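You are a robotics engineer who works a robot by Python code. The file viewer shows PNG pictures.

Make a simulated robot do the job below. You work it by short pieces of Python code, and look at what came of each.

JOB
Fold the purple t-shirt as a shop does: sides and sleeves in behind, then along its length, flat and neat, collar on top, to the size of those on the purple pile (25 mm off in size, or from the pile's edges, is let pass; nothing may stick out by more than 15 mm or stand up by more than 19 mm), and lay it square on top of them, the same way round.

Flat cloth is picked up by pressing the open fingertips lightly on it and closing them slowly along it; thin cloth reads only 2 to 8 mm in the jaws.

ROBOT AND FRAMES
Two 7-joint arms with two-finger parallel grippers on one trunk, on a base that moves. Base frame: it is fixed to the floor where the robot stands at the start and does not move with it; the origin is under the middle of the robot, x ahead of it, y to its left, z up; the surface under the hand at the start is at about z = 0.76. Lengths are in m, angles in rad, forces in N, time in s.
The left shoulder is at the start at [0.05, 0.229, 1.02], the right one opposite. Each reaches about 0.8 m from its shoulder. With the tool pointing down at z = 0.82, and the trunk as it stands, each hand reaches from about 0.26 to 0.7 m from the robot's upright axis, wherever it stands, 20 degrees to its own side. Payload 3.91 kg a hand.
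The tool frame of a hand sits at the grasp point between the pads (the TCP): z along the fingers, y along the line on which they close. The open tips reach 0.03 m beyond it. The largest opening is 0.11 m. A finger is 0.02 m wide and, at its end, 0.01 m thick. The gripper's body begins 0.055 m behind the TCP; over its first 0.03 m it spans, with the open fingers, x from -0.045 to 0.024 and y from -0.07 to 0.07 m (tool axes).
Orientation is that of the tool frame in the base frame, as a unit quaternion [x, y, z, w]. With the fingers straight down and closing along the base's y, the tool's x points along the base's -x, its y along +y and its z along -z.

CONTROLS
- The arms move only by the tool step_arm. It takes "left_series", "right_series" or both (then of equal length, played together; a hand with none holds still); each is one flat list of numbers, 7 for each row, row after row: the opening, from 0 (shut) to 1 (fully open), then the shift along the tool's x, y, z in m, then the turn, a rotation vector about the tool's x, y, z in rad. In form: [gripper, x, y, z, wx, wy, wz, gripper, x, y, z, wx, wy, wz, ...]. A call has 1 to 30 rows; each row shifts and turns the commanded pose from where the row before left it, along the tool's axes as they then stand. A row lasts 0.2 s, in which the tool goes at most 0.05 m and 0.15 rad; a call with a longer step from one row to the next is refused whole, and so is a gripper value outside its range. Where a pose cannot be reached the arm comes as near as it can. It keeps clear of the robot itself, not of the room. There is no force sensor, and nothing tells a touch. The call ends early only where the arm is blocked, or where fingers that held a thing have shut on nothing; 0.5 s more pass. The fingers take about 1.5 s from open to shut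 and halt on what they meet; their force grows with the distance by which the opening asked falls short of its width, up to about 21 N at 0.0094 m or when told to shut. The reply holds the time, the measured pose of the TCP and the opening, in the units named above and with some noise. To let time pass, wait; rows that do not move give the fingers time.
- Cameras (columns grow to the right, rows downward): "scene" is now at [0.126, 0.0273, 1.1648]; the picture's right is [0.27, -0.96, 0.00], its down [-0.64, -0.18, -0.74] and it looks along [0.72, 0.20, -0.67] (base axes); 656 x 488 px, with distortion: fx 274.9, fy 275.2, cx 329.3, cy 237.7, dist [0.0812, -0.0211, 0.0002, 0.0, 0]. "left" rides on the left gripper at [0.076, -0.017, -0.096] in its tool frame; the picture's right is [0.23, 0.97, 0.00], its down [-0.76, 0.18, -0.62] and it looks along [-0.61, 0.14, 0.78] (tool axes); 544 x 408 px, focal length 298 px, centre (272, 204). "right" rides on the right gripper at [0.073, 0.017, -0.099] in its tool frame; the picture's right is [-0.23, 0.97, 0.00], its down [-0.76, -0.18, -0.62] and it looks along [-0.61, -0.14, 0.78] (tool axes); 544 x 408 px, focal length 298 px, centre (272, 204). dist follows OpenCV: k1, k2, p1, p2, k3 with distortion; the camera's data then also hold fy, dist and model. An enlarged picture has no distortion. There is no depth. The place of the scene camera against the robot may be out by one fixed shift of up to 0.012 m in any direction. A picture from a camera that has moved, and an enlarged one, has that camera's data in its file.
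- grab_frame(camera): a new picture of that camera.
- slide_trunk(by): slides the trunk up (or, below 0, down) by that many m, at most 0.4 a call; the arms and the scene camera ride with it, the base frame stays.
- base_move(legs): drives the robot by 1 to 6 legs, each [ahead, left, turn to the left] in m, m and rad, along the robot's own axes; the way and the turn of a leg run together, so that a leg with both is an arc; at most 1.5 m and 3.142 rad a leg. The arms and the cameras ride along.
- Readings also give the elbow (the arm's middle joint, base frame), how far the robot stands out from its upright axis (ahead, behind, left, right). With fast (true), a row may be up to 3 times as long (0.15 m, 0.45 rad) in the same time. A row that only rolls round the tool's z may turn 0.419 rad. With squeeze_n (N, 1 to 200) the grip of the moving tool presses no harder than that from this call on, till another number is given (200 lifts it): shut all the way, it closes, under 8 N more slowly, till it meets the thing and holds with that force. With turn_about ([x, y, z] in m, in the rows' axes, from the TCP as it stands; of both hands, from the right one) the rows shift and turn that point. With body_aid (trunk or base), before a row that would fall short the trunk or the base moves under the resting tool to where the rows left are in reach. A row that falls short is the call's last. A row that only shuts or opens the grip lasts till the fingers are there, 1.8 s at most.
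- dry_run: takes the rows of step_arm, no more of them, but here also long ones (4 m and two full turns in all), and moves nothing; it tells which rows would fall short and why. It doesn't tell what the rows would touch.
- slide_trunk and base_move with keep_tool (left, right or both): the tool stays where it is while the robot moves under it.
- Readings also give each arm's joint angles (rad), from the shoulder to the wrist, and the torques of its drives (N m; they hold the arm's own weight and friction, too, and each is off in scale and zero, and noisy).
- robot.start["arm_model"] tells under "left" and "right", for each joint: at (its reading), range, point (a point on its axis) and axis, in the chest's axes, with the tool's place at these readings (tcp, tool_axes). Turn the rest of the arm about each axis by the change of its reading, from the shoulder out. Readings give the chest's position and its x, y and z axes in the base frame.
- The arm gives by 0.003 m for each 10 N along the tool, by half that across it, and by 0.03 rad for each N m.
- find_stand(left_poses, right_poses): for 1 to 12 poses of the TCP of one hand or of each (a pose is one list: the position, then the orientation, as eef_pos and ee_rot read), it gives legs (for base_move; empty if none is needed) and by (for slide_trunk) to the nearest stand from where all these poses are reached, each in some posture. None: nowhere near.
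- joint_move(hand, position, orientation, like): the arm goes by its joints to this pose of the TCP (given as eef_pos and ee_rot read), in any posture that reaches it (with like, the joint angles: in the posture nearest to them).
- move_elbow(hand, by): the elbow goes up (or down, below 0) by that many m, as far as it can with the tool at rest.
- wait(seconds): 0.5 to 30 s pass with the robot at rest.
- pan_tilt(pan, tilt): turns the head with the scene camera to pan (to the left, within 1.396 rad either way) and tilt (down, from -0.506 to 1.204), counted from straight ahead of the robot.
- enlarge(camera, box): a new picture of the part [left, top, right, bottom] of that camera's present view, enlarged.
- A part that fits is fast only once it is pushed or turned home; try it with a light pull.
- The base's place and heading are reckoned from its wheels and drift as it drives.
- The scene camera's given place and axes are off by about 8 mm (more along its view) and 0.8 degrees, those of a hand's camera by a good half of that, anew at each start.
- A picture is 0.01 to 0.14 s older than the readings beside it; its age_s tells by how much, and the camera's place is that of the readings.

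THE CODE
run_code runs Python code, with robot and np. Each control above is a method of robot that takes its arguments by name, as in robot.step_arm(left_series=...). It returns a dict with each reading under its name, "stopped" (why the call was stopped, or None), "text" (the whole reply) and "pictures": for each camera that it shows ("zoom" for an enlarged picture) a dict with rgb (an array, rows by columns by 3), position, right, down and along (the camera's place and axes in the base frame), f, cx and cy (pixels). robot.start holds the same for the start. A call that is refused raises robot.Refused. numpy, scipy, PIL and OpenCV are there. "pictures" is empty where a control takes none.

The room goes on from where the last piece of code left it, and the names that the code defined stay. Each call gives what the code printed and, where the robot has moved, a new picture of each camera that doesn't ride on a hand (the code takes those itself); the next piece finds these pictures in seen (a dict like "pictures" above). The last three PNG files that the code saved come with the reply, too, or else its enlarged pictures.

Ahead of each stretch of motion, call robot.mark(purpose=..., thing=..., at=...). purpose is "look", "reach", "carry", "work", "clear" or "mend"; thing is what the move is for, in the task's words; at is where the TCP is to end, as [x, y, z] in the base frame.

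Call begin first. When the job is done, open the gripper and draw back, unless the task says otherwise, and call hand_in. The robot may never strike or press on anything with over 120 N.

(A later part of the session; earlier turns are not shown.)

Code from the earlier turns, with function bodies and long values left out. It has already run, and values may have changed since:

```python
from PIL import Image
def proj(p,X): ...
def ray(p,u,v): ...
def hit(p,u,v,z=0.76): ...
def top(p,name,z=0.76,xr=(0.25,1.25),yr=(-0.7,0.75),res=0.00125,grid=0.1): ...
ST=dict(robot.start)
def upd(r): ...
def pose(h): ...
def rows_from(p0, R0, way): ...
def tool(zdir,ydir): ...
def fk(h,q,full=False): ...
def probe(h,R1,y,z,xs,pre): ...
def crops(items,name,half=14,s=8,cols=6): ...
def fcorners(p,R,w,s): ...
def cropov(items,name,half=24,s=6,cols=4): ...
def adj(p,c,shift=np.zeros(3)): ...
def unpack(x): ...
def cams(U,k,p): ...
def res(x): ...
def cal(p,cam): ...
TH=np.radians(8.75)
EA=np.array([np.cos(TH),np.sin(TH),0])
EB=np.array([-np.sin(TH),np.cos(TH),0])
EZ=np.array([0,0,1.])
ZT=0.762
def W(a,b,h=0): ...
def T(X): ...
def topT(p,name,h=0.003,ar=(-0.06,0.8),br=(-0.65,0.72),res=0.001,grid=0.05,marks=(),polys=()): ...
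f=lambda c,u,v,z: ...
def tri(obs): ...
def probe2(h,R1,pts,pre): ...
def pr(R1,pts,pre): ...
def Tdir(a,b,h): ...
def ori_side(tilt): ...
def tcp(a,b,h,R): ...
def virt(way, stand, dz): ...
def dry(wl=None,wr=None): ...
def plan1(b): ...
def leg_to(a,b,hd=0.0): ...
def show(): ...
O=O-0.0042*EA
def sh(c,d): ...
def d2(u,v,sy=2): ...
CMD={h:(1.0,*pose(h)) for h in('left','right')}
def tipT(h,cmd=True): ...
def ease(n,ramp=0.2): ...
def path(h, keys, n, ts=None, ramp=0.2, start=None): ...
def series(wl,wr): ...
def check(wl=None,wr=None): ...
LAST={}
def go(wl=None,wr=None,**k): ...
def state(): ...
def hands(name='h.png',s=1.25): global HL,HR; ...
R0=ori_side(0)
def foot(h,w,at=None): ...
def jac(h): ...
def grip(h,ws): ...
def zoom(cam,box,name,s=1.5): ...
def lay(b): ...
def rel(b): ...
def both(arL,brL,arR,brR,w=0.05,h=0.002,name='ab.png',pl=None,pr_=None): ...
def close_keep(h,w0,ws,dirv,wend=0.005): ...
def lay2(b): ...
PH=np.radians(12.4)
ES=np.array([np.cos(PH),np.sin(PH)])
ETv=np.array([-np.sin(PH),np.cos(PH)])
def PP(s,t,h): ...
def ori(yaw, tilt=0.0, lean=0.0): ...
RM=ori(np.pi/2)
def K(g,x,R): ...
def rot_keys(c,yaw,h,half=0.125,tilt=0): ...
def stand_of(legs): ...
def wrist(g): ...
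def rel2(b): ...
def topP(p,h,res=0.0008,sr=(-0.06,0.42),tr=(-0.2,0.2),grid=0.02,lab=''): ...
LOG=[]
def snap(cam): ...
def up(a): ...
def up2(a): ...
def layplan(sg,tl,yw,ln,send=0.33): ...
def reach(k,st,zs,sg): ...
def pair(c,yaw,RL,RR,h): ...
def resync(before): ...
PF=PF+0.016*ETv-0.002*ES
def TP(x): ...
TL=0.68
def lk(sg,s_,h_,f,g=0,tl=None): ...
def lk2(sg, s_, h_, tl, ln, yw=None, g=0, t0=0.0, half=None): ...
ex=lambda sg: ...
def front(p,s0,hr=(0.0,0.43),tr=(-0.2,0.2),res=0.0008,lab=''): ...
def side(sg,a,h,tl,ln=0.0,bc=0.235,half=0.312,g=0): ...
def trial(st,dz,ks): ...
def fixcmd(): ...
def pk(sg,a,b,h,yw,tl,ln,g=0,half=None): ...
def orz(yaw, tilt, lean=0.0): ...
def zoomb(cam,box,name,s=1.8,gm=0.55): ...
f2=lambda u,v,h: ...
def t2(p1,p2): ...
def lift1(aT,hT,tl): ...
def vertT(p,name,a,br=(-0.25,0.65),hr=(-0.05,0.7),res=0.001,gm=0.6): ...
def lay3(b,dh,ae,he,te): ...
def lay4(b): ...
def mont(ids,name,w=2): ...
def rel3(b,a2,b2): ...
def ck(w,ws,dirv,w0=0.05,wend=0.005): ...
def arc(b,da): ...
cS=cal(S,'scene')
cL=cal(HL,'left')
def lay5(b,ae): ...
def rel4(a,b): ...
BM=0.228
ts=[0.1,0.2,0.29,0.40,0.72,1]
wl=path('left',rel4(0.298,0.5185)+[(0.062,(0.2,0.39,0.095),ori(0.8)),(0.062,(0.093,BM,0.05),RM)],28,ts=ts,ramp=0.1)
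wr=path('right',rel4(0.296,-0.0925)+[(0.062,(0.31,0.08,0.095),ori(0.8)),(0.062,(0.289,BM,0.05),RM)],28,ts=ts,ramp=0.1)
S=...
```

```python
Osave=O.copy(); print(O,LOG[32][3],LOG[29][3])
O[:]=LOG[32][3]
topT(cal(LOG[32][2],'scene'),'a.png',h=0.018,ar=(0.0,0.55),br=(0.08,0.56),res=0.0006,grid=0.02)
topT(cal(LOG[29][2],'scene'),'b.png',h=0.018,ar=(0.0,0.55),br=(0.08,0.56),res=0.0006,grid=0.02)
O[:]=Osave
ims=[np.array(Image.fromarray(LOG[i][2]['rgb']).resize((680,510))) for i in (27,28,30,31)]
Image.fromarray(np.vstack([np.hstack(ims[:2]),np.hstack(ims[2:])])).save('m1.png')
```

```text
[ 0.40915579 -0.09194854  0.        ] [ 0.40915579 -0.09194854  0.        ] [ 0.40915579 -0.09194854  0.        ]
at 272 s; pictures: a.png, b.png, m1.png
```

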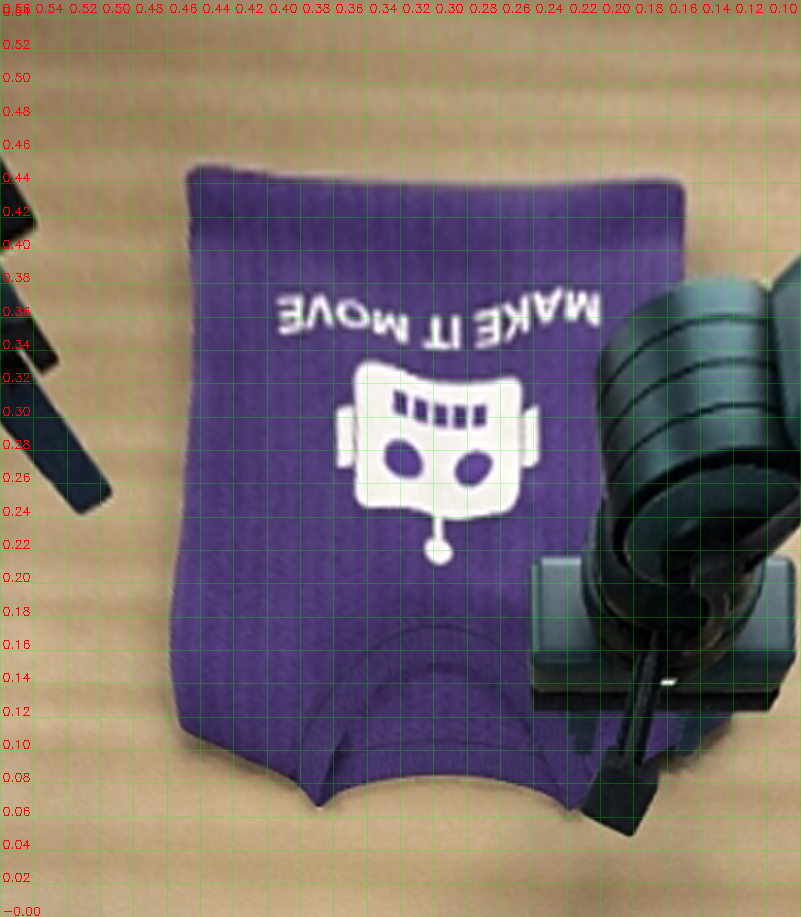

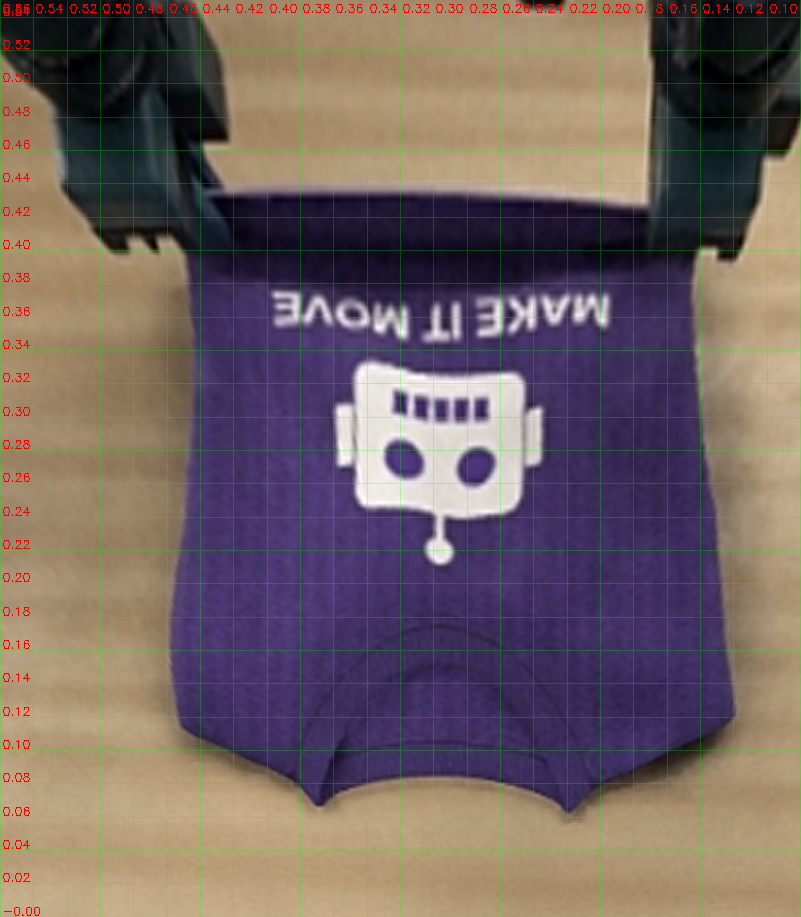

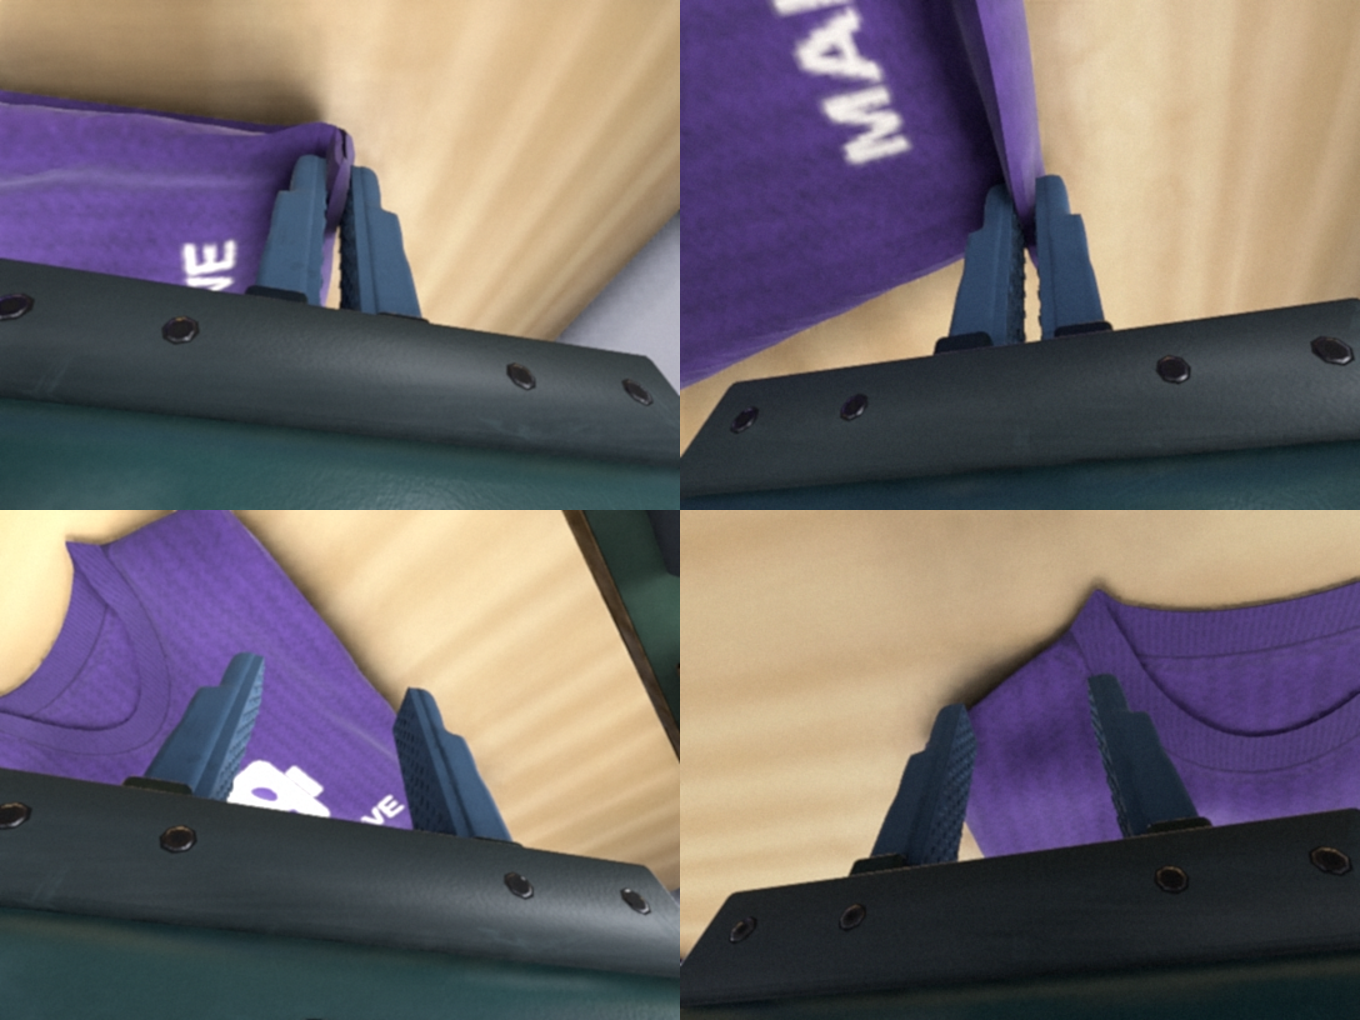

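```python
PLm=(0.094,0.228); PRm=(0.293,0.228)
wl=path('left',[(0.062,(*PLm,0.002),RM)],5); wr=path('right',[(0.062,(*PRm,0.002),RM)],5)
ws=[0.062,0.057,0.052,0.047,0.042,0.037,0.032,0.027,0.022,0.017,0.012,0.0,0.0]
wl+=[(w/0.11,wl[-1][1],wl[-1][2]) for w in ws]; wr+=[(w/0.11,wr[-1][1],wr[-1][2]) for w in ws]
robot.mark(purpose="reach",thing="purple t-shirt",at=[float(x) for x in wl[-1][1]])
if check(wl,wr): go(wl,wr)
state(); hands()
```

```text
left_series 18 max step 0.0112 0.0
right_series 18 max step 0.0112 0.0
every row is in reach
left cmd [0.094 0.228 0.002] meas [0.0961 0.2256 0.0047] dR [ 0.003 -0.008 -0.003] w 0.0077 q [1.395, 0.201, -1.995, 1.794, 1.272, -1.171, 1.691] tau [9.11, 1.22, 2.96, 1.05, 0.3, -0.15, -0.04]
right cmd [0.293 0.228 0.002] meas [0.2933 0.2272 0.0046] dR [ 0.002 -0.002 -0.005] w 0.0074 q [1.335, 0.005, -1.847, 0.888, -1.585, 1.211, -2.224] tau [13.2, -1.66, 3.17, 0.13, 0.14, -0.44, 0.03]
at 278 s; pictures: scene, h.png
```

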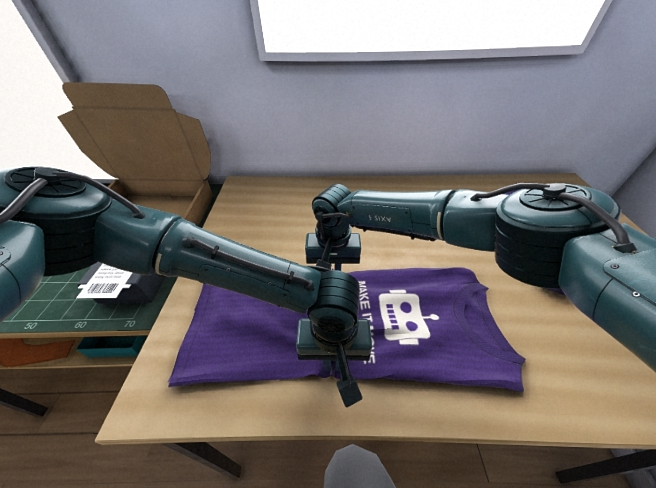

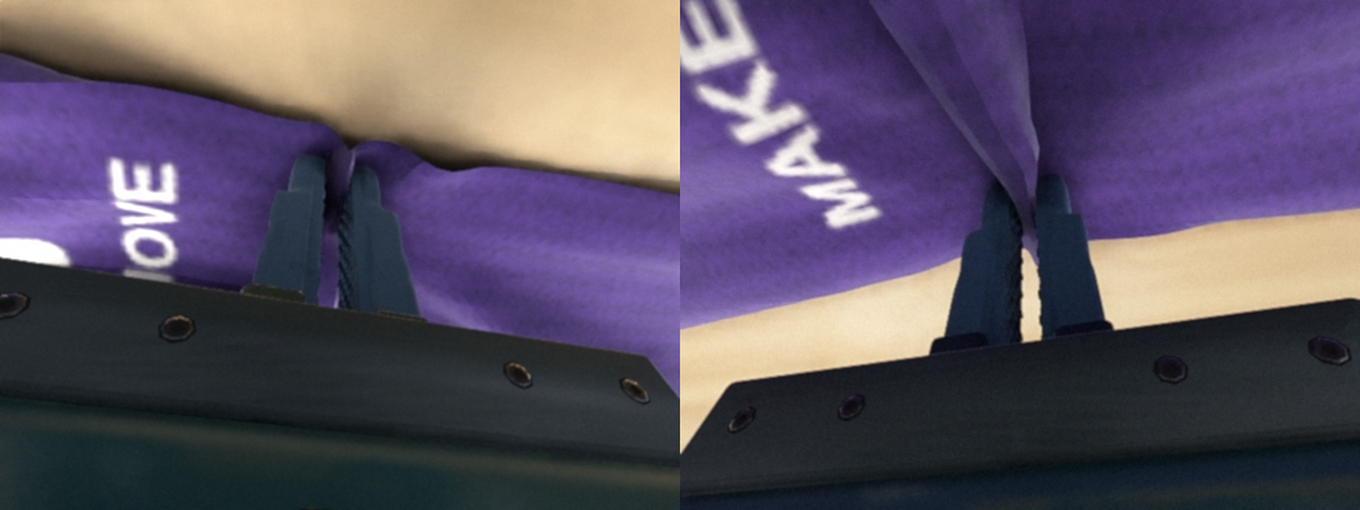

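```python
AC=0.1935
def lift5(sg): return [(0,(AC-sg*0.106,0.19,0.06),RM),(0,(AC-sg*0.110,0.075,0.19),RM),(0,(AC-sg*0.111,0.05,0.29),RM),(0,(AC-sg*0.111,0.05,0.365),RM)]
wl=path('left',lift5(1),20); wr=path('right',lift5(-1),20)
robot.mark(purpose="work",thing="purple t-shirt",at=[float(x) for x in wl[-1][1]])
if check(wl,wr):
    go(wl,wr); state(); hands(); S=snap('scene'); Image.fromarray(S['rgb']).resize((1312,976),Image.LANCZOS).save('s.png')
```

```text
left_series 20 max step 0.0257 0.0
right_series 20 max step 0.0257 0.0
every row is in reach
left cmd [0.0825 0.05   0.365 ] meas [0.0841 0.0481 0.3629] dR [-0.006 -0.002 -0.005] w 0.0068 q [1.983, -0.314, -1.403, 1.216, 1.925, -1.738, 1.593] tau [11.55, 4.13, 6.22, -1.63, 0.22, -0.01, -0.04]
right cmd [0.3045 0.05   0.365 ] meas [0.3044 0.0507 0.3649] dR [ 0.002 -0.002 -0.005] w 0.0071 q [1.965, 0.48, -1.667, 1.182, -1.281, 1.784, -2.428] tau [16.64, -0.15, 5.31, -1.39, -0.04, -0.09, 0.07]
at 284 s; pictures: scene, h.png, s.png
```

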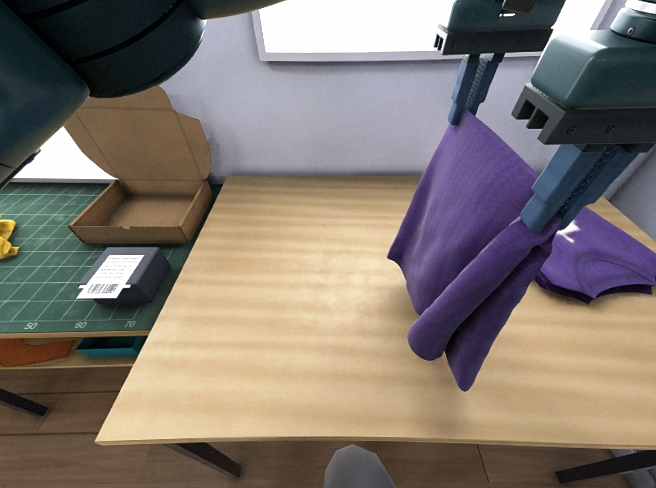

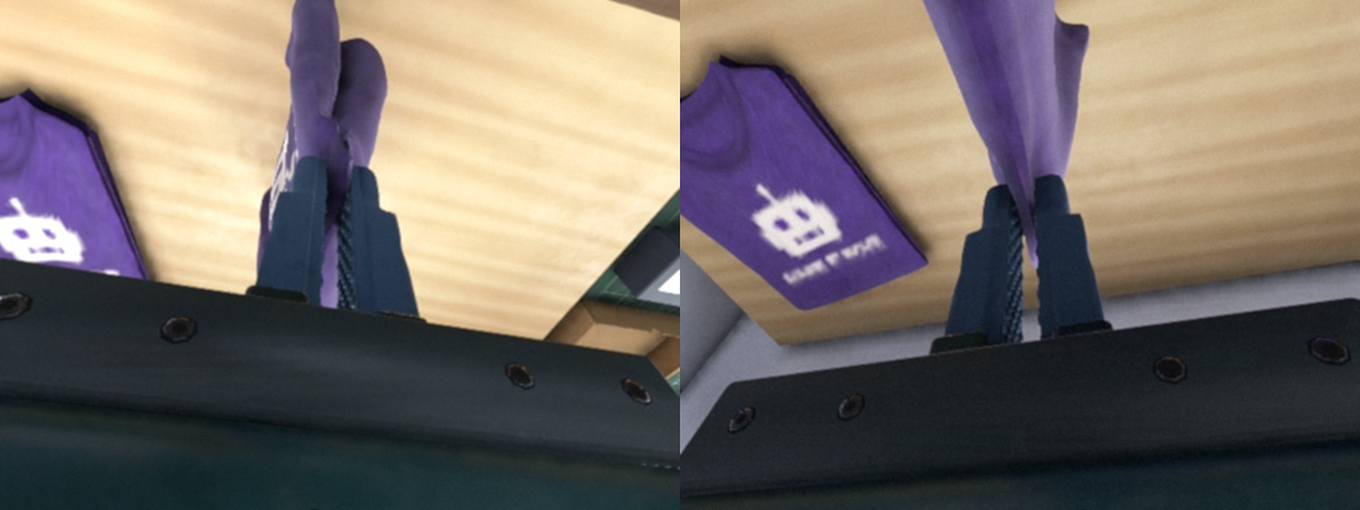

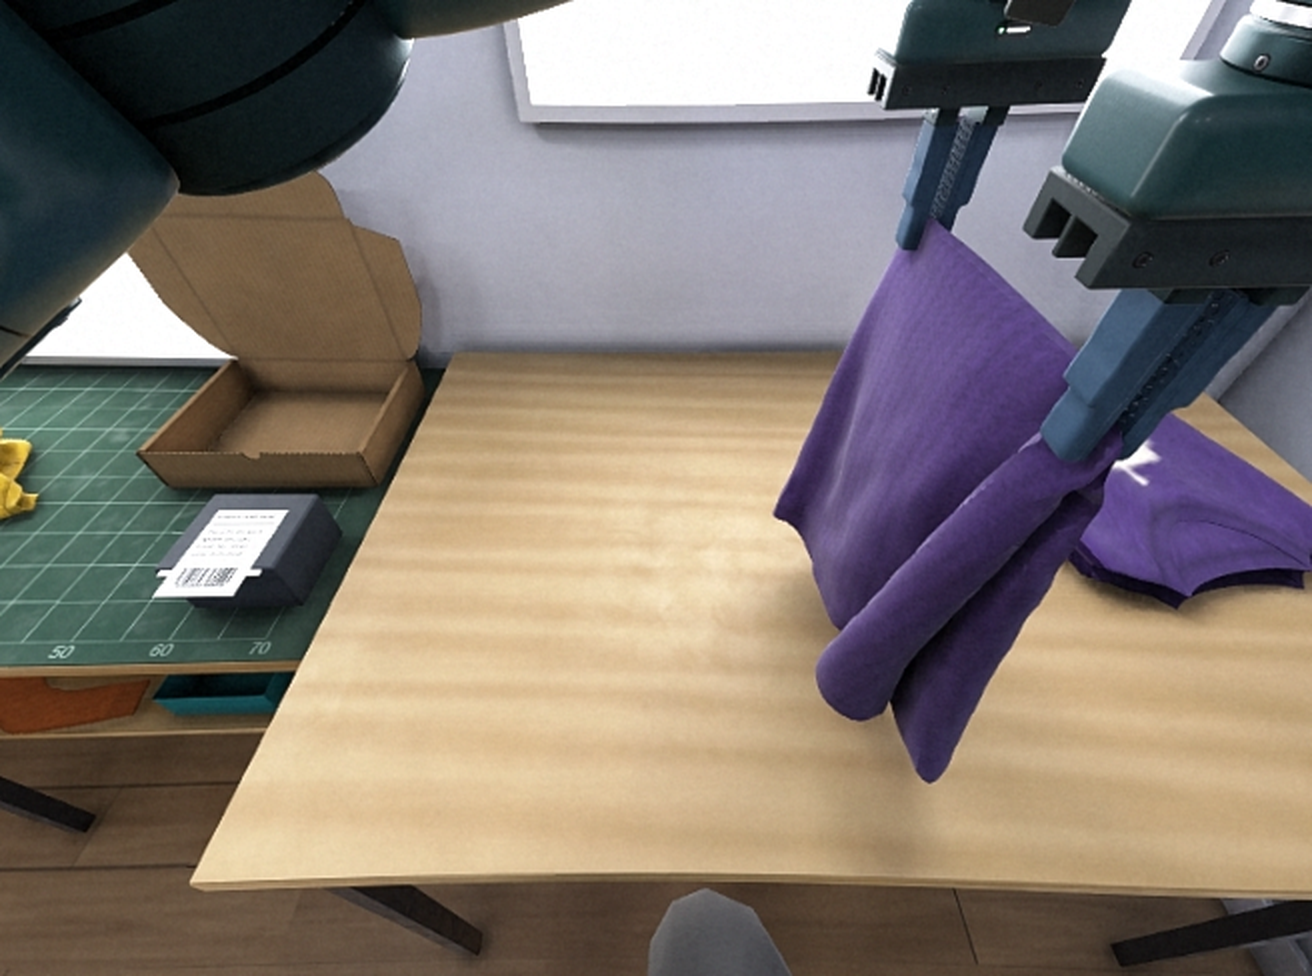

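```python
HALF=0.113
print('PF',PF,'start',np.round(PP(-0.02,0,0),3),'TL',TL,ST['robot x, y, heading'],ST['chest position'])
STAND=(-0.152,-0.098,-0.03)
H0=0.385
goal=[K(0,PP(-0.03,sg*HALF,H0),ori(PH,0,0)) for sg in (1,-1)]
gv=virt(goal,STAND,0.0)
for g in gv: print(T(g[1]+g[2].apply([0,0,0.03])).round(3))
cg=(T(gv[0][1])+T(gv[1][1]))[:2]/2; yg=PH+0.03; print(cg,yg)
def turn(n,c0,c1,y0,y1,h0,h1,half0):
    s=np.clip(ease(n,0.2),0,1); wl=[];wr=[]
    for x in s:
        y=y0+(y1-y0)*x; c=np.array(c0)+(np.array(c1)-c0)*x; l=np.array([-np.sin(y),np.cos(y)]); hf=half0+(HALF-half0)*min(1,2*x); R=ori(y)
        wl.append(K(0,(*(c+hf*l),h0+(h1-h0)*x),R)); wr.append(K(0,(*(c-hf*l),h0+(h1-h0)*x),R))
    return wl,wr
wl,wr=turn(18,np.array([AC,0.05]),cg,np.pi/2,yg,0.365,H0,0.111)
check(wl,wr)
```

```text
PF [ 0.60361089 -0.30280271] start [ 0.234 -0.384  0.   ] TL 0.68 [0.1367, 0.0944, 0.154] [0.1347, 0.0948, 1.1706]
[0.117 0.059 0.385]
[ 0.172 -0.16   0.385]
[ 0.14455288 -0.05057097] 0.24642082724729686
left_series 18 max step 0.0063 0.086
right_series 18 max step 0.017 0.086
every row is in reach
at 285 s; pictures: scene
```

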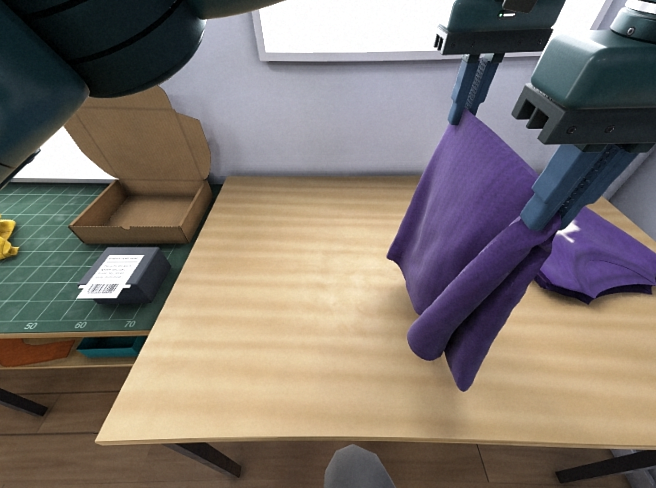

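```python
keys=[(-0.02,0.327,0.1),(0.05,0.277,0.3),(0.13,0.213,0.55),(0.22,0.143,0.8),(0.305,0.074,1.0),(0.326,0.06,1.0)]
for dz in (0.0,-0.025,-0.05):
  for mode in ('lk','plain'):
    L=[];R_=[]
    for sg,out in((1,L),(-1,R_)):
        for s_,h_,f in keys:
            out.append(K(*lk(sg,s_,h_,f)) if mode=='lk' else K(0,PP(s_,sg*HALF,h_),ori(PH,0.72*f,0)))
        out.append(K(*lk(sg,0.366,0.066,1.0,tl=0.85)) if mode=='lk' else K(0,PP(0.366,sg*HALF,0.066),ori(PH,0.9,0)))
    print(dz,mode,dry(wl[2::3]+virt(L,STAND,dz),wr[2::3]+virt(R_,STAND,dz))[:420])
```

```text
0.0 lk left hand would fall short: row 12, 13 (row 12: joint 2 at its end (1 is at the shoulder); short by 0.009 m and 0.0 rad; the last pose is in reach with the trunk moved by -0.1 m; with body_aid the robot looks for a place from which the rows are in reach)
right hand would fall short: row 13 (row 13: the arm is stretched; short by 0.017 m and 0.087 rad; the last pose is in reach with the trunk moved by -0.05 m; with bo
0.0 plain left hand would fall short: row 11, 12, 13 (row 11: joint 2 at its end (1 is at the shoulder); short by 0.046 m and 0.07 rad; no clear posture reaches the last pose from here; it does with the base 0.1 m ahead and 0.0 to the left and the trunk moved by -0.15; with body_aid the robot looks for a place from which the rows are in reach)
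right hand would fall short: row 13 (row 13: the arm is stretched; short by 0.025 m 
-0.025 lk left hand would fall short: row 13 (row 13: joint 2 at its end (1 is at the shoulder); short by 0.036 m and 0.175 rad; the last pose is in reach with the trunk moved by -0.05 m; with body_aid the robot looks for a place from which the rows are in reach)
-0.025 plain left hand would fall short: row 11, 12, 13 (row 11: joint 2 at its end (1 is at the shoulder); short by 0.035 m and 0.052 rad; no clear posture reaches the last pose from here; it does with the base 0.071 m ahead and -0.071 to the left; with body_aid the robot looks for a place from which the rows are in reach)
right hand would fall short: row 13 (row 13: the arm is stretched; short by 0.01 m and 0.052 rad; the last 
-0.05 lk left hand would fall short: row 13 (row 13: joint 2 at its end (1 is at the shoulder); short by 0.015 m and 0.07 rad; the last pose is in reach with the trunk moved by -0.05 m; with body_aid the robot looks for a place from which the rows are in reach)
-0.05 plain left hand would fall short: row 11, 12, 13 (row 11: joint 2 at its end (1 is at the shoulder); short by 0.025 m and 0.035 rad; no clear posture reaches the last pose from here; it does with the base 0.071 m ahead and -0.071 to the left; with body_aid the robot looks for a place from which the rows are in reach)
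at 285 s; pictures: scene
```

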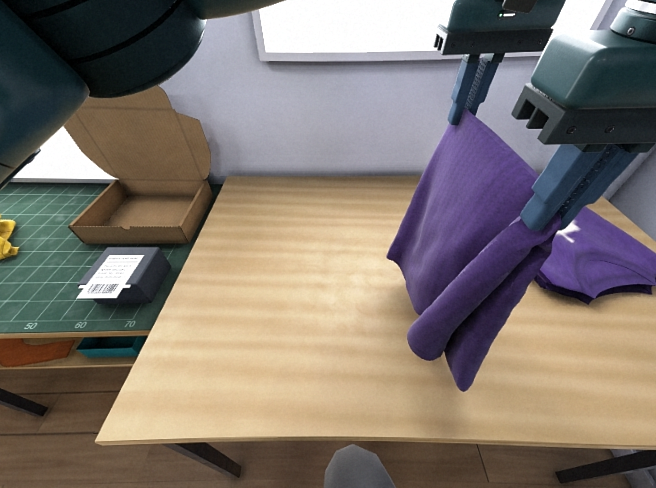

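```python
def laykeys(yl=0.05,ll=-0.15,yr=0.13,lr=-0.05,tl=0.68,tl2=0.85,se=0.366):
    out=[]
    for sg,yw,ln in((1,yl,ll),(-1,yr,lr)):
        o=[K(0,PP(s_,sg*HALF,h_),ori(PH+(yw-PH)*f,tl*f,ln*f)) for s_,h_,f in keys]
        o.append(K(0,PP(se,sg*HALF,0.066),ori(yw,tl2,ln))); out.append(o)
    return out
import re
for hd in (-0.03,-0.12,-0.2):
  for dz in (-0.05,-0.09,-0.13):
    L,R_=laykeys(); st=(-0.152,-0.098,hd)
    t=dry(wl[2::3]+virt(L,st,dz),wr[2::3]+virt(R_,st,dz))
    print(hd,dz,[re.sub(r'; (the last|no clear|with body).*','',x) for x in t.split('\n')])
```

```text
-0.03 -0.05 ['left hand would fall short: row 13 (row 13: joint 2 at its end (1 is at the shoulder); short by 0.015 m and 0.07 rad']
-0.03 -0.09 ['every row is in reach']
-0.03 -0.13 ['every row is in reach']
-0.12 -0.05 ['right hand would fall short: row 13 (row 13: the arm is stretched; short by 0.033 m and 0.157 rad']
-0.12 -0.09 ['right hand would fall short: row 13 (row 13: the arm is stretched; short by 0.014 m and 0.07 rad']
-0.12 -0.13 ['every row is in reach']
-0.2 -0.05 ['right hand would fall short: row 12, 13 (row 12: the arm is stretched; short by 0.019 m and 0.0 rad']
-0.2 -0.09 ['right hand would fall short: row 12, 13 (row 12: the arm is stretched; short by 0.012 m and 0.0 rad']
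-0.2 -0.13 ['right hand would fall short: row 12, 13 (row 12: joint 4 at its end (1 is at the shoulder); short by 0.007 m and 0.0 rad']
at 285 s; pictures: scene
```

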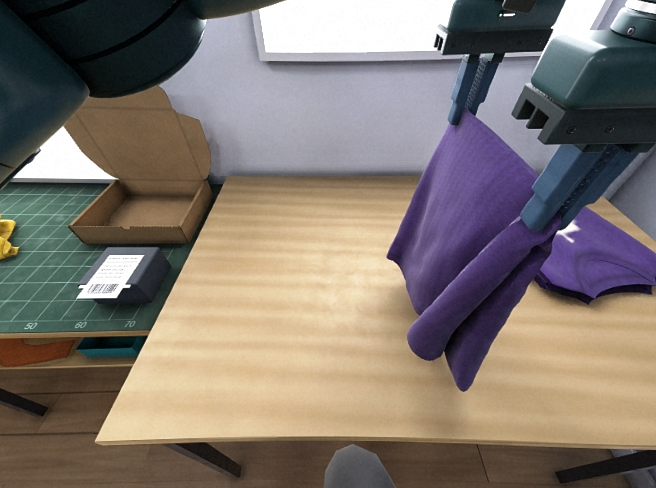

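```python
print([k for k in ST]); 
for k in ST:
    if 'stand' in k or 'out' in k or 'axis' in k or 'elbow' in k: print(k,ST[k],robot.start.get(k))
print(robot.start['chest position'])
print(LAST['text'][:1500])
print([(i,round(l[0]),np.round(T(l[2]['position']),3).tolist()) for i,l in enumerate(LOG) if l[1]=='scene'][:6])
```

```text
['stopped', 'text', 't', 'left_eef_pos', 'left_ee_rot', 'left_gripper_width', 'left_joint angles', 'left_joint torques', 'left_elbow', 'right_eef_pos', 'right_ee_rot', 'right_gripper_width', 'right_joint angles', 'right_joint torques', 'right_elbow', 'trunk travel left (down, up)', 'robot x, y, heading', 'stands out', 'chest position', 'chest axes', 'head pan, tilt', 'pictures', 'arm_model', "left joints allow a turn about the tool's z of", "right joints allow a turn about the tool's z of"]
left_elbow [0.426, 0.2571, 1.2891] [0.165, 0.466, 1.1852]
right_elbow [0.499, -0.2071, 1.2781] [0.307, -0.3271, 1.164]
stands out [0.59, 0.3, 0.3, 0.42] [0.46, 0.3, 0.54, 0.38]
left joints allow a turn about the tool's z of [4.538, -1.571] None
right joints allow a turn about the tool's z of [5.585, -0.524] None
[0.0, -0.0002, 1.0199]
t: 282.7
left_eef_pos: [0.4849, -0.0318, 1.1549]
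left_ee_rot: [-0.079, 0.997, 0.003, 0.001]
left_gripper_width: 0.0068
left_joint angles: [1.983, -0.314, -1.403, 1.216, 1.925, -1.738, 1.593]
left_joint torques: [11.55, 4.13, 6.22, -1.63, 0.22, -0.01, -0.04]
left_elbow: [0.426, 0.2571, 1.2891]
right_eef_pos: [0.7022, 0.0045, 1.1569]
right_ee_rot: [-0.079, 0.997, -0.001, 0.001]
right_gripper_width: 0.0071
right_joint angles: [1.965, 0.48, -1.667, 1.182, -1.281, 1.784, -2.428]
right_joint torques: [16.64, -0.15, 5.31, -1.39, -0.04, -0.09, 0.07]
right_elbow: [0.499, -0.2071, 1.2781]
left joints allow a turn about the tool's z of: [4.538, -1.571]
right joints allow a turn about the tool's z of: [5.585, -0.524]
trunk travel left (down, up): [-0.39, 0.113]
robot x, y, heading: [0.1367, 0.0944, 0.154]
stands out: [0.59, 0.3, 0.3, 0.42]
chest position: [0.1347, 0.0948, 1.1706]
chest axes: [[0.9877, 0.1563, 0.0], [-0.1563, 0.9877, 0.0], [0.0, 0.0, 1.0]]
head pan, tilt: [0.002, 0.778]
[(14, 91, [-0.039, -0.136, 0.495]), (17, 96, [-0.039, -0.136, 0.495]), (22, 104, [-0.039, -0.136, 0.495]), (25, 109, [-0.039, -0.136, 0.496]), (26, 116, [-0.116, 0.227, 0.549]), (29, 127, [-0.116, 0.227, 0.548])]
at 285 s; pictures: none, as the robot has not moved
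```

```python
H0=0.445
def turn(n,c0,c1,y0,y1,h0,h1,half0,tl1=0.0):
    s=np.clip(ease(n,0.2),0,1); wl=[];wr=[]
    for x in s:
        y=y0+(y1-y0)*x; c=np.array(c0)+(np.array(c1)-c0)*x; l=np.array([-np.sin(y),np.cos(y)]); hf=half0+(HALF-half0)*min(1,2*x); R=ori(y,tl1*x)
        wl.append(K(0,(*(c+hf*l),h0+(h1-h0)*x),R)); wr.append(K(0,(*(c-hf*l),h0+(h1-h0)*x),R))
    return wl,wr
wl,wr=turn(20,np.array([AC,0.05]),cg,np.pi/2,yg,0.365,H0,0.111,0.1)
robot.mark(purpose="carry",thing="purple t-shirt",at=[float(x) for x in wl[-1][1]])
if check(wl,wr):
    go(wl,wr); state(); hands()
```

```text
left_series 20 max step 0.0071 0.077
right_series 20 max step 0.0161 0.077
every row is in reach
left cmd [0.117 0.059 0.445] meas [0.1187 0.0562 0.4422] dR [ 0.     0.002 -0.003] w 0.0065 q [2.232, -0.344, -1.482, 0.958, 2.07, -1.801, 0.051] tau [11.38, 6.76, 4.65, -2.69, -0.11, -0.37, -0.04]
right cmd [ 0.1721 -0.1602  0.445 ] meas [ 0.1728 -0.1587  0.4454] dR [ 0.001 -0.004 -0.006] w 0.0068 q [2.367, 1.129, -1.773, 1.578, -1.241, 1.986, -1.325] tau [9.82, -6.23, 5.27, -2.52, -0.27, -0.13, 0.03]
at 290 s; pictures: scene, h.png
```

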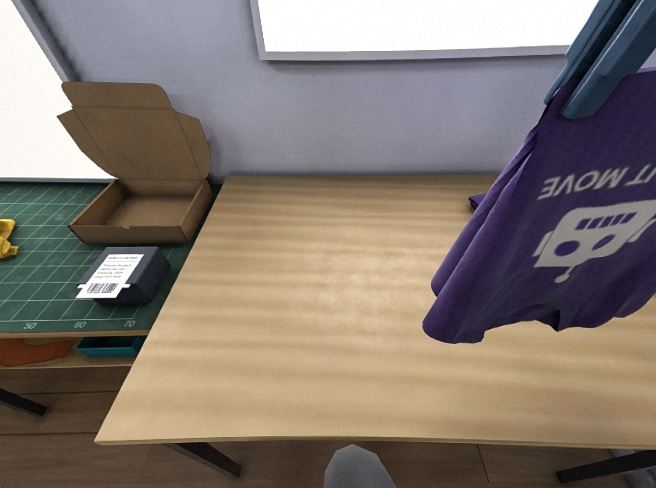

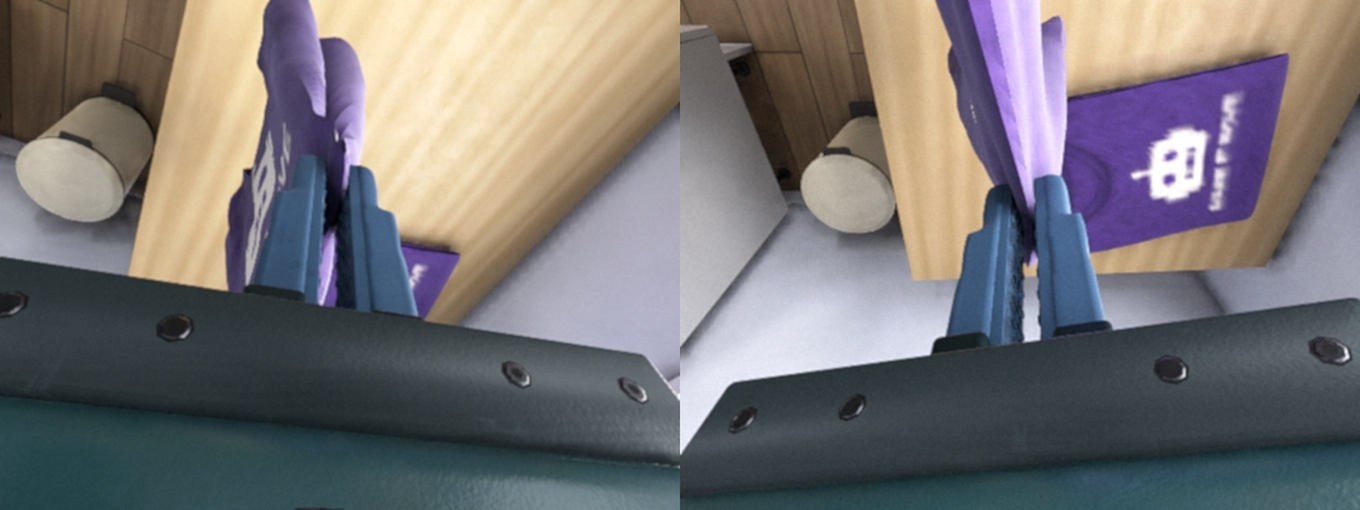

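```python
print(ST['stands out'])
robot.mark(purpose="carry",thing="purple t-shirt",at=[float(x) for x in W(*PP(-0.03,HALF,0.39))])
bef=(list(ST['robot x, y, heading']),ST['chest position'][2])
r=upd(robot.slide_trunk(by=-0.085)); print(r['stopped'])
leg=leg_to(*STAND); print(leg)
r=upd(robot.base_move(legs=[leg])); print(r['stopped'],r['robot x, y, heading'],r['stands out'],r['chest position'])
resync(bef)
r=upd(robot.pan_tilt(pan=-0.5,tilt=0.75))
state(); print(T(np.r_[ST['robot x, y, heading'][:2],0]),ST['robot x, y, heading'][2]-TH)
S=snap('scene'); hands(); Image.fromarray(S['rgb']).resize((1312,976),Image.LANCZOS).save('s.png')
```

```text
[0.47, 0.3, 0.3, 0.56]
None
[0.09357802058452995, -0.32232947894722197, -0.03128369045049617]
None [0.2702, -0.2015, 0.129] [0.47, 0.3, 0.3, 0.56] [0.2706, -0.1984, 1.0846]
left cmd [ 0.1996 -0.2626  0.3608] meas [ 0.204  -0.264   0.3568] dR [-0.001  0.001 -0.003] w 0.0065 q [2.227, -0.344, -1.477, 0.96, 2.061, -1.803, 0.054] tau [10.99, 7.07, 4.44, -2.64, -0.02, -0.31, -0.08]
right cmd [ 0.2493 -0.4831  0.3608] meas [ 0.2521 -0.4805  0.3598] dR [ 0.001 -0.003 -0.006] w 0.0068 q [2.372, 1.131, -1.785, 1.581, -1.239, 1.981, -1.326] tau [10.26, -5.88, 5.05, -2.33, -0.29, -0.08, 0.12]
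[-0.1539507  -0.08744975 -0.762     ] -0.023716309549503822
at 297 s; pictures: scene, h.png, s.png
```

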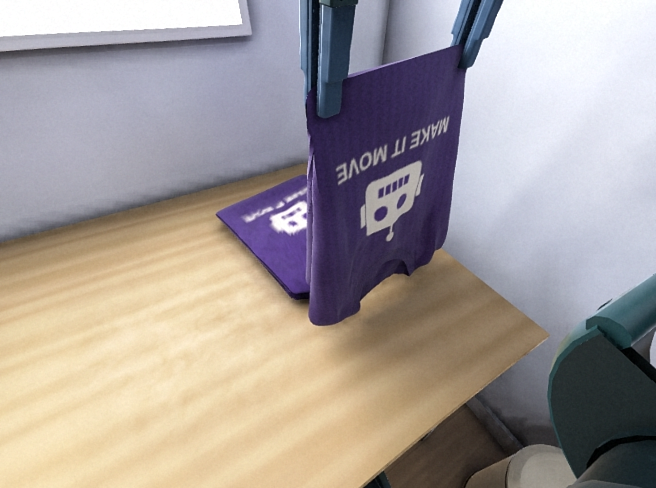

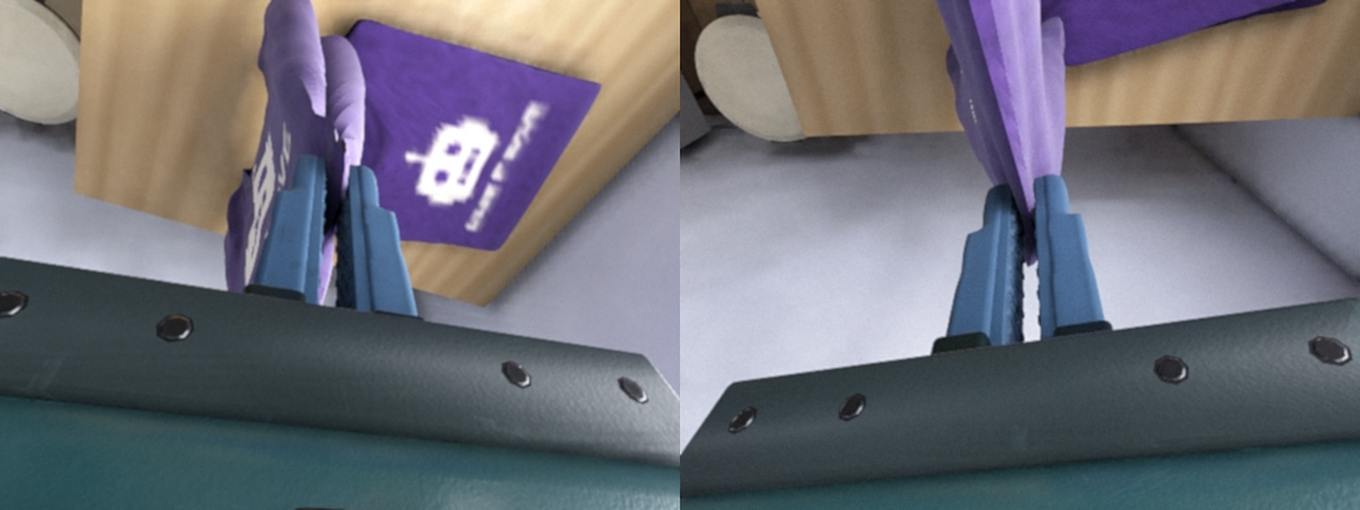

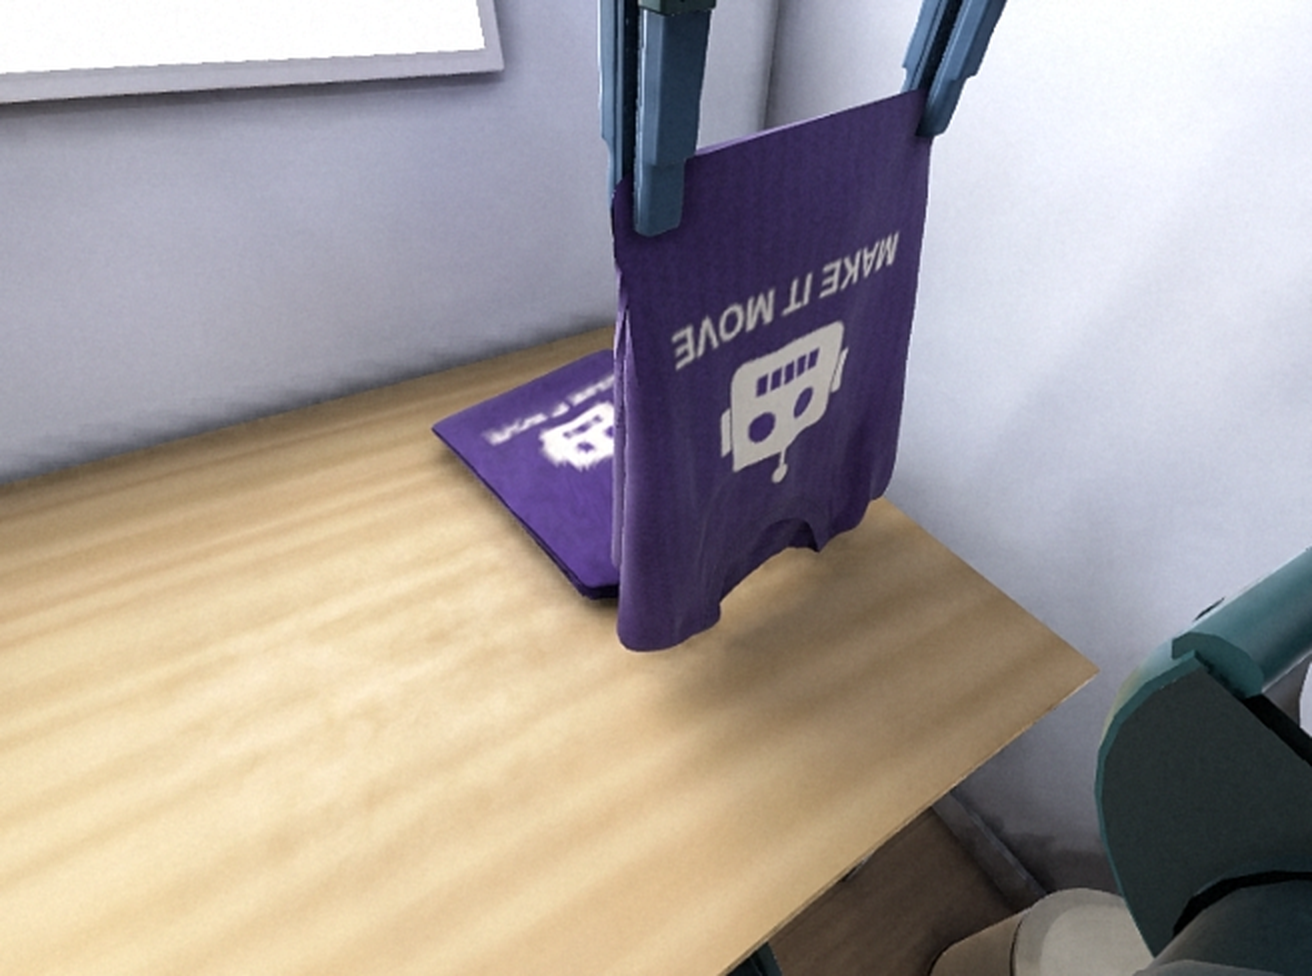

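```python
ims=[topP(cal(S,'scene'),0.035,lab='scene'),topP(cal(HL,'left'),0.035,lab='left'),topP(cal(HR,'right'),0.035,lab='right')]
Image.fromarray(np.hstack(ims)).save('p.png')
Osave=O.copy(); O[:]=LOG[14][3]; print(O,Osave)
ims=[topP(cal(LOG[14][2],'scene'),0.035,lab='scene old'),topP(cal(LOG[12][2],'left'),0.035,lab='left old'),topP(cal(LOG[13][2],'right'),0.035,lab='right old')]
O[:]=Osave
Image.fromarray(np.hstack(ims)).save('p2.png')
```

```text
[ 0.40915579 -0.09194854  0.        ] [ 0.40915579 -0.09194854  0.        ]
at 297 s; pictures: p.png, p2.png
```

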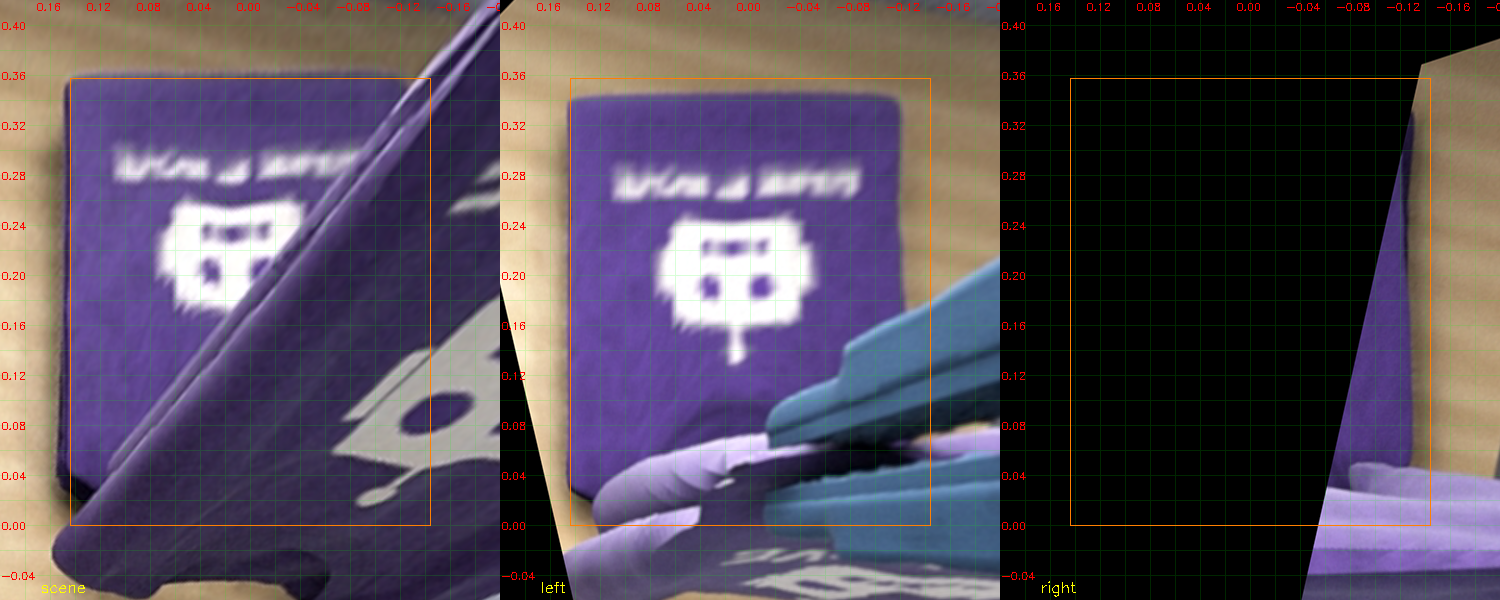

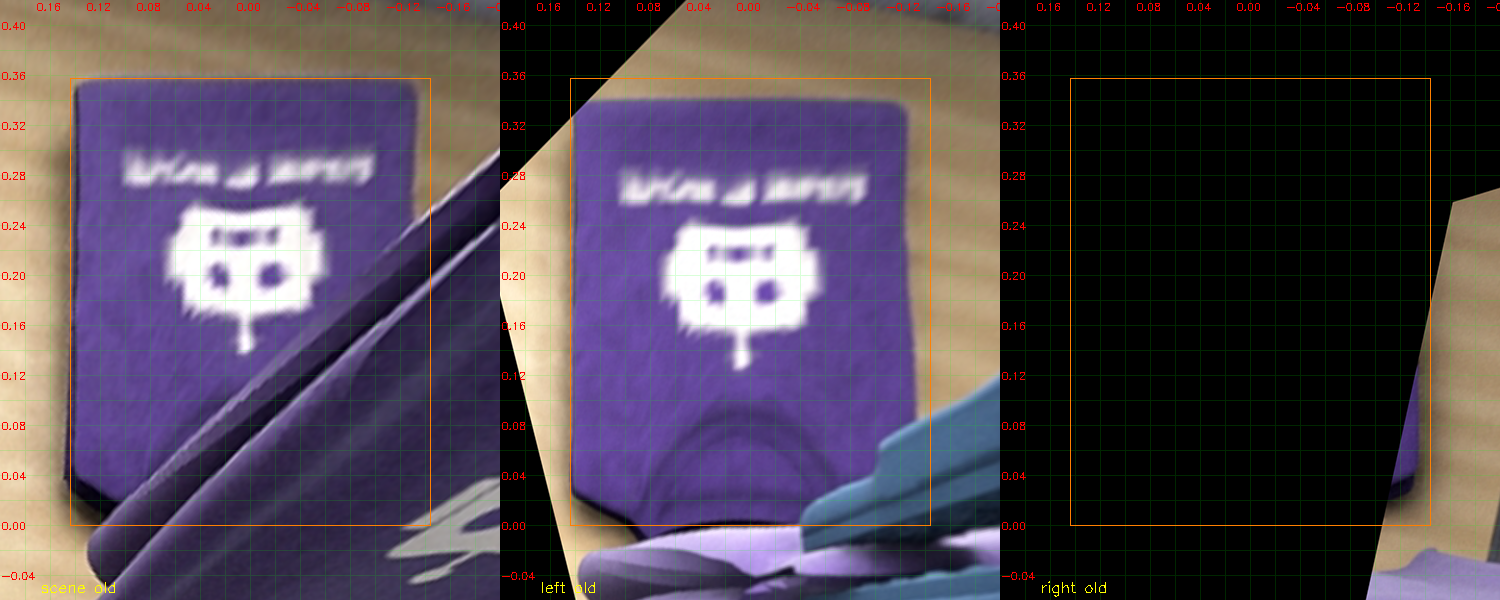

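```python
PF=PF+0.004*ES+0.009*ETv
for h in CMD:
    g,p,R=CMD[h]; CMD[h]=(g,p+0.0024*EA+0.0012*EB-0.0013*EZ,R)
print([TP(tipT(h)).round(3) for h in ('left','right')])
kk=[(-0.018,0.330,0.17),(0.05,0.278,0.33),(0.13,0.213,0.55),(0.22,0.143,0.8),(0.300,0.080,1.0)]
wl=path('left',[lk(1,*k) for k in kk],26); wr=path('right',[lk(-1,*k) for k in kk],26)
print([round(float(np.linalg.norm((a[1]+a[2].apply([0,0,.03]))-(b[1]+b[2].apply([0,0,.03])))),3) for a,b in zip(wl,wr)][::3])
robot.mark(purpose="carry",thing="purple t-shirt",at=[float(x) for x in wl[-1][1]])
if check(wl,wr):
    go(wl,wr); state(); S=snap('scene'); hands(); Image.fromarray(S['rgb']).resize((1312,976),Image.LANCZOS).save('s.png')
    Image.fromarray(np.hstack([topP(cal(S,'scene'),0.045,lab='scene'),topP(cal(HL,'left'),0.045,lab='left'),topP(cal(HR,'right'),0.045,lab='right')])).save('p.png')
```

```text
[array([-0.029,  0.118,  0.359]), array([-0.028, -0.108,  0.359])]
[0.226, 0.226, 0.226, 0.226, 0.226, 0.226, 0.226, 0.226, 0.226]
left_series 26 max step 0.0211 0.034
right_series 26 max step 0.0203 0.029
every row is in reach
left cmd [ 0.5247 -0.1952  0.08  ] meas [ 0.5267 -0.1967  0.0774] dR [ 0.003  0.001 -0.002] w 0.0065 q [1.587, -0.227, -1.997, 0.723, 1.307, -0.852, -0.351] tau [17.05, 2.62, 3.44, -2.22, -0.57, -0.01, -0.02]
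right cmd [ 0.5732 -0.416   0.08  ] meas [ 0.5727 -0.4132  0.0803] dR [ 0.003  0.002 -0.007] w 0.0065 q [1.585, 0.63, -1.885, 0.974, -1.63, 0.677, -1.253] tau [18.67, 1.74, 4.76, -2.04, -0.47, -0.69, 0.12]
at 303 s; pictures: scene, h.png, s.png, p.png
```

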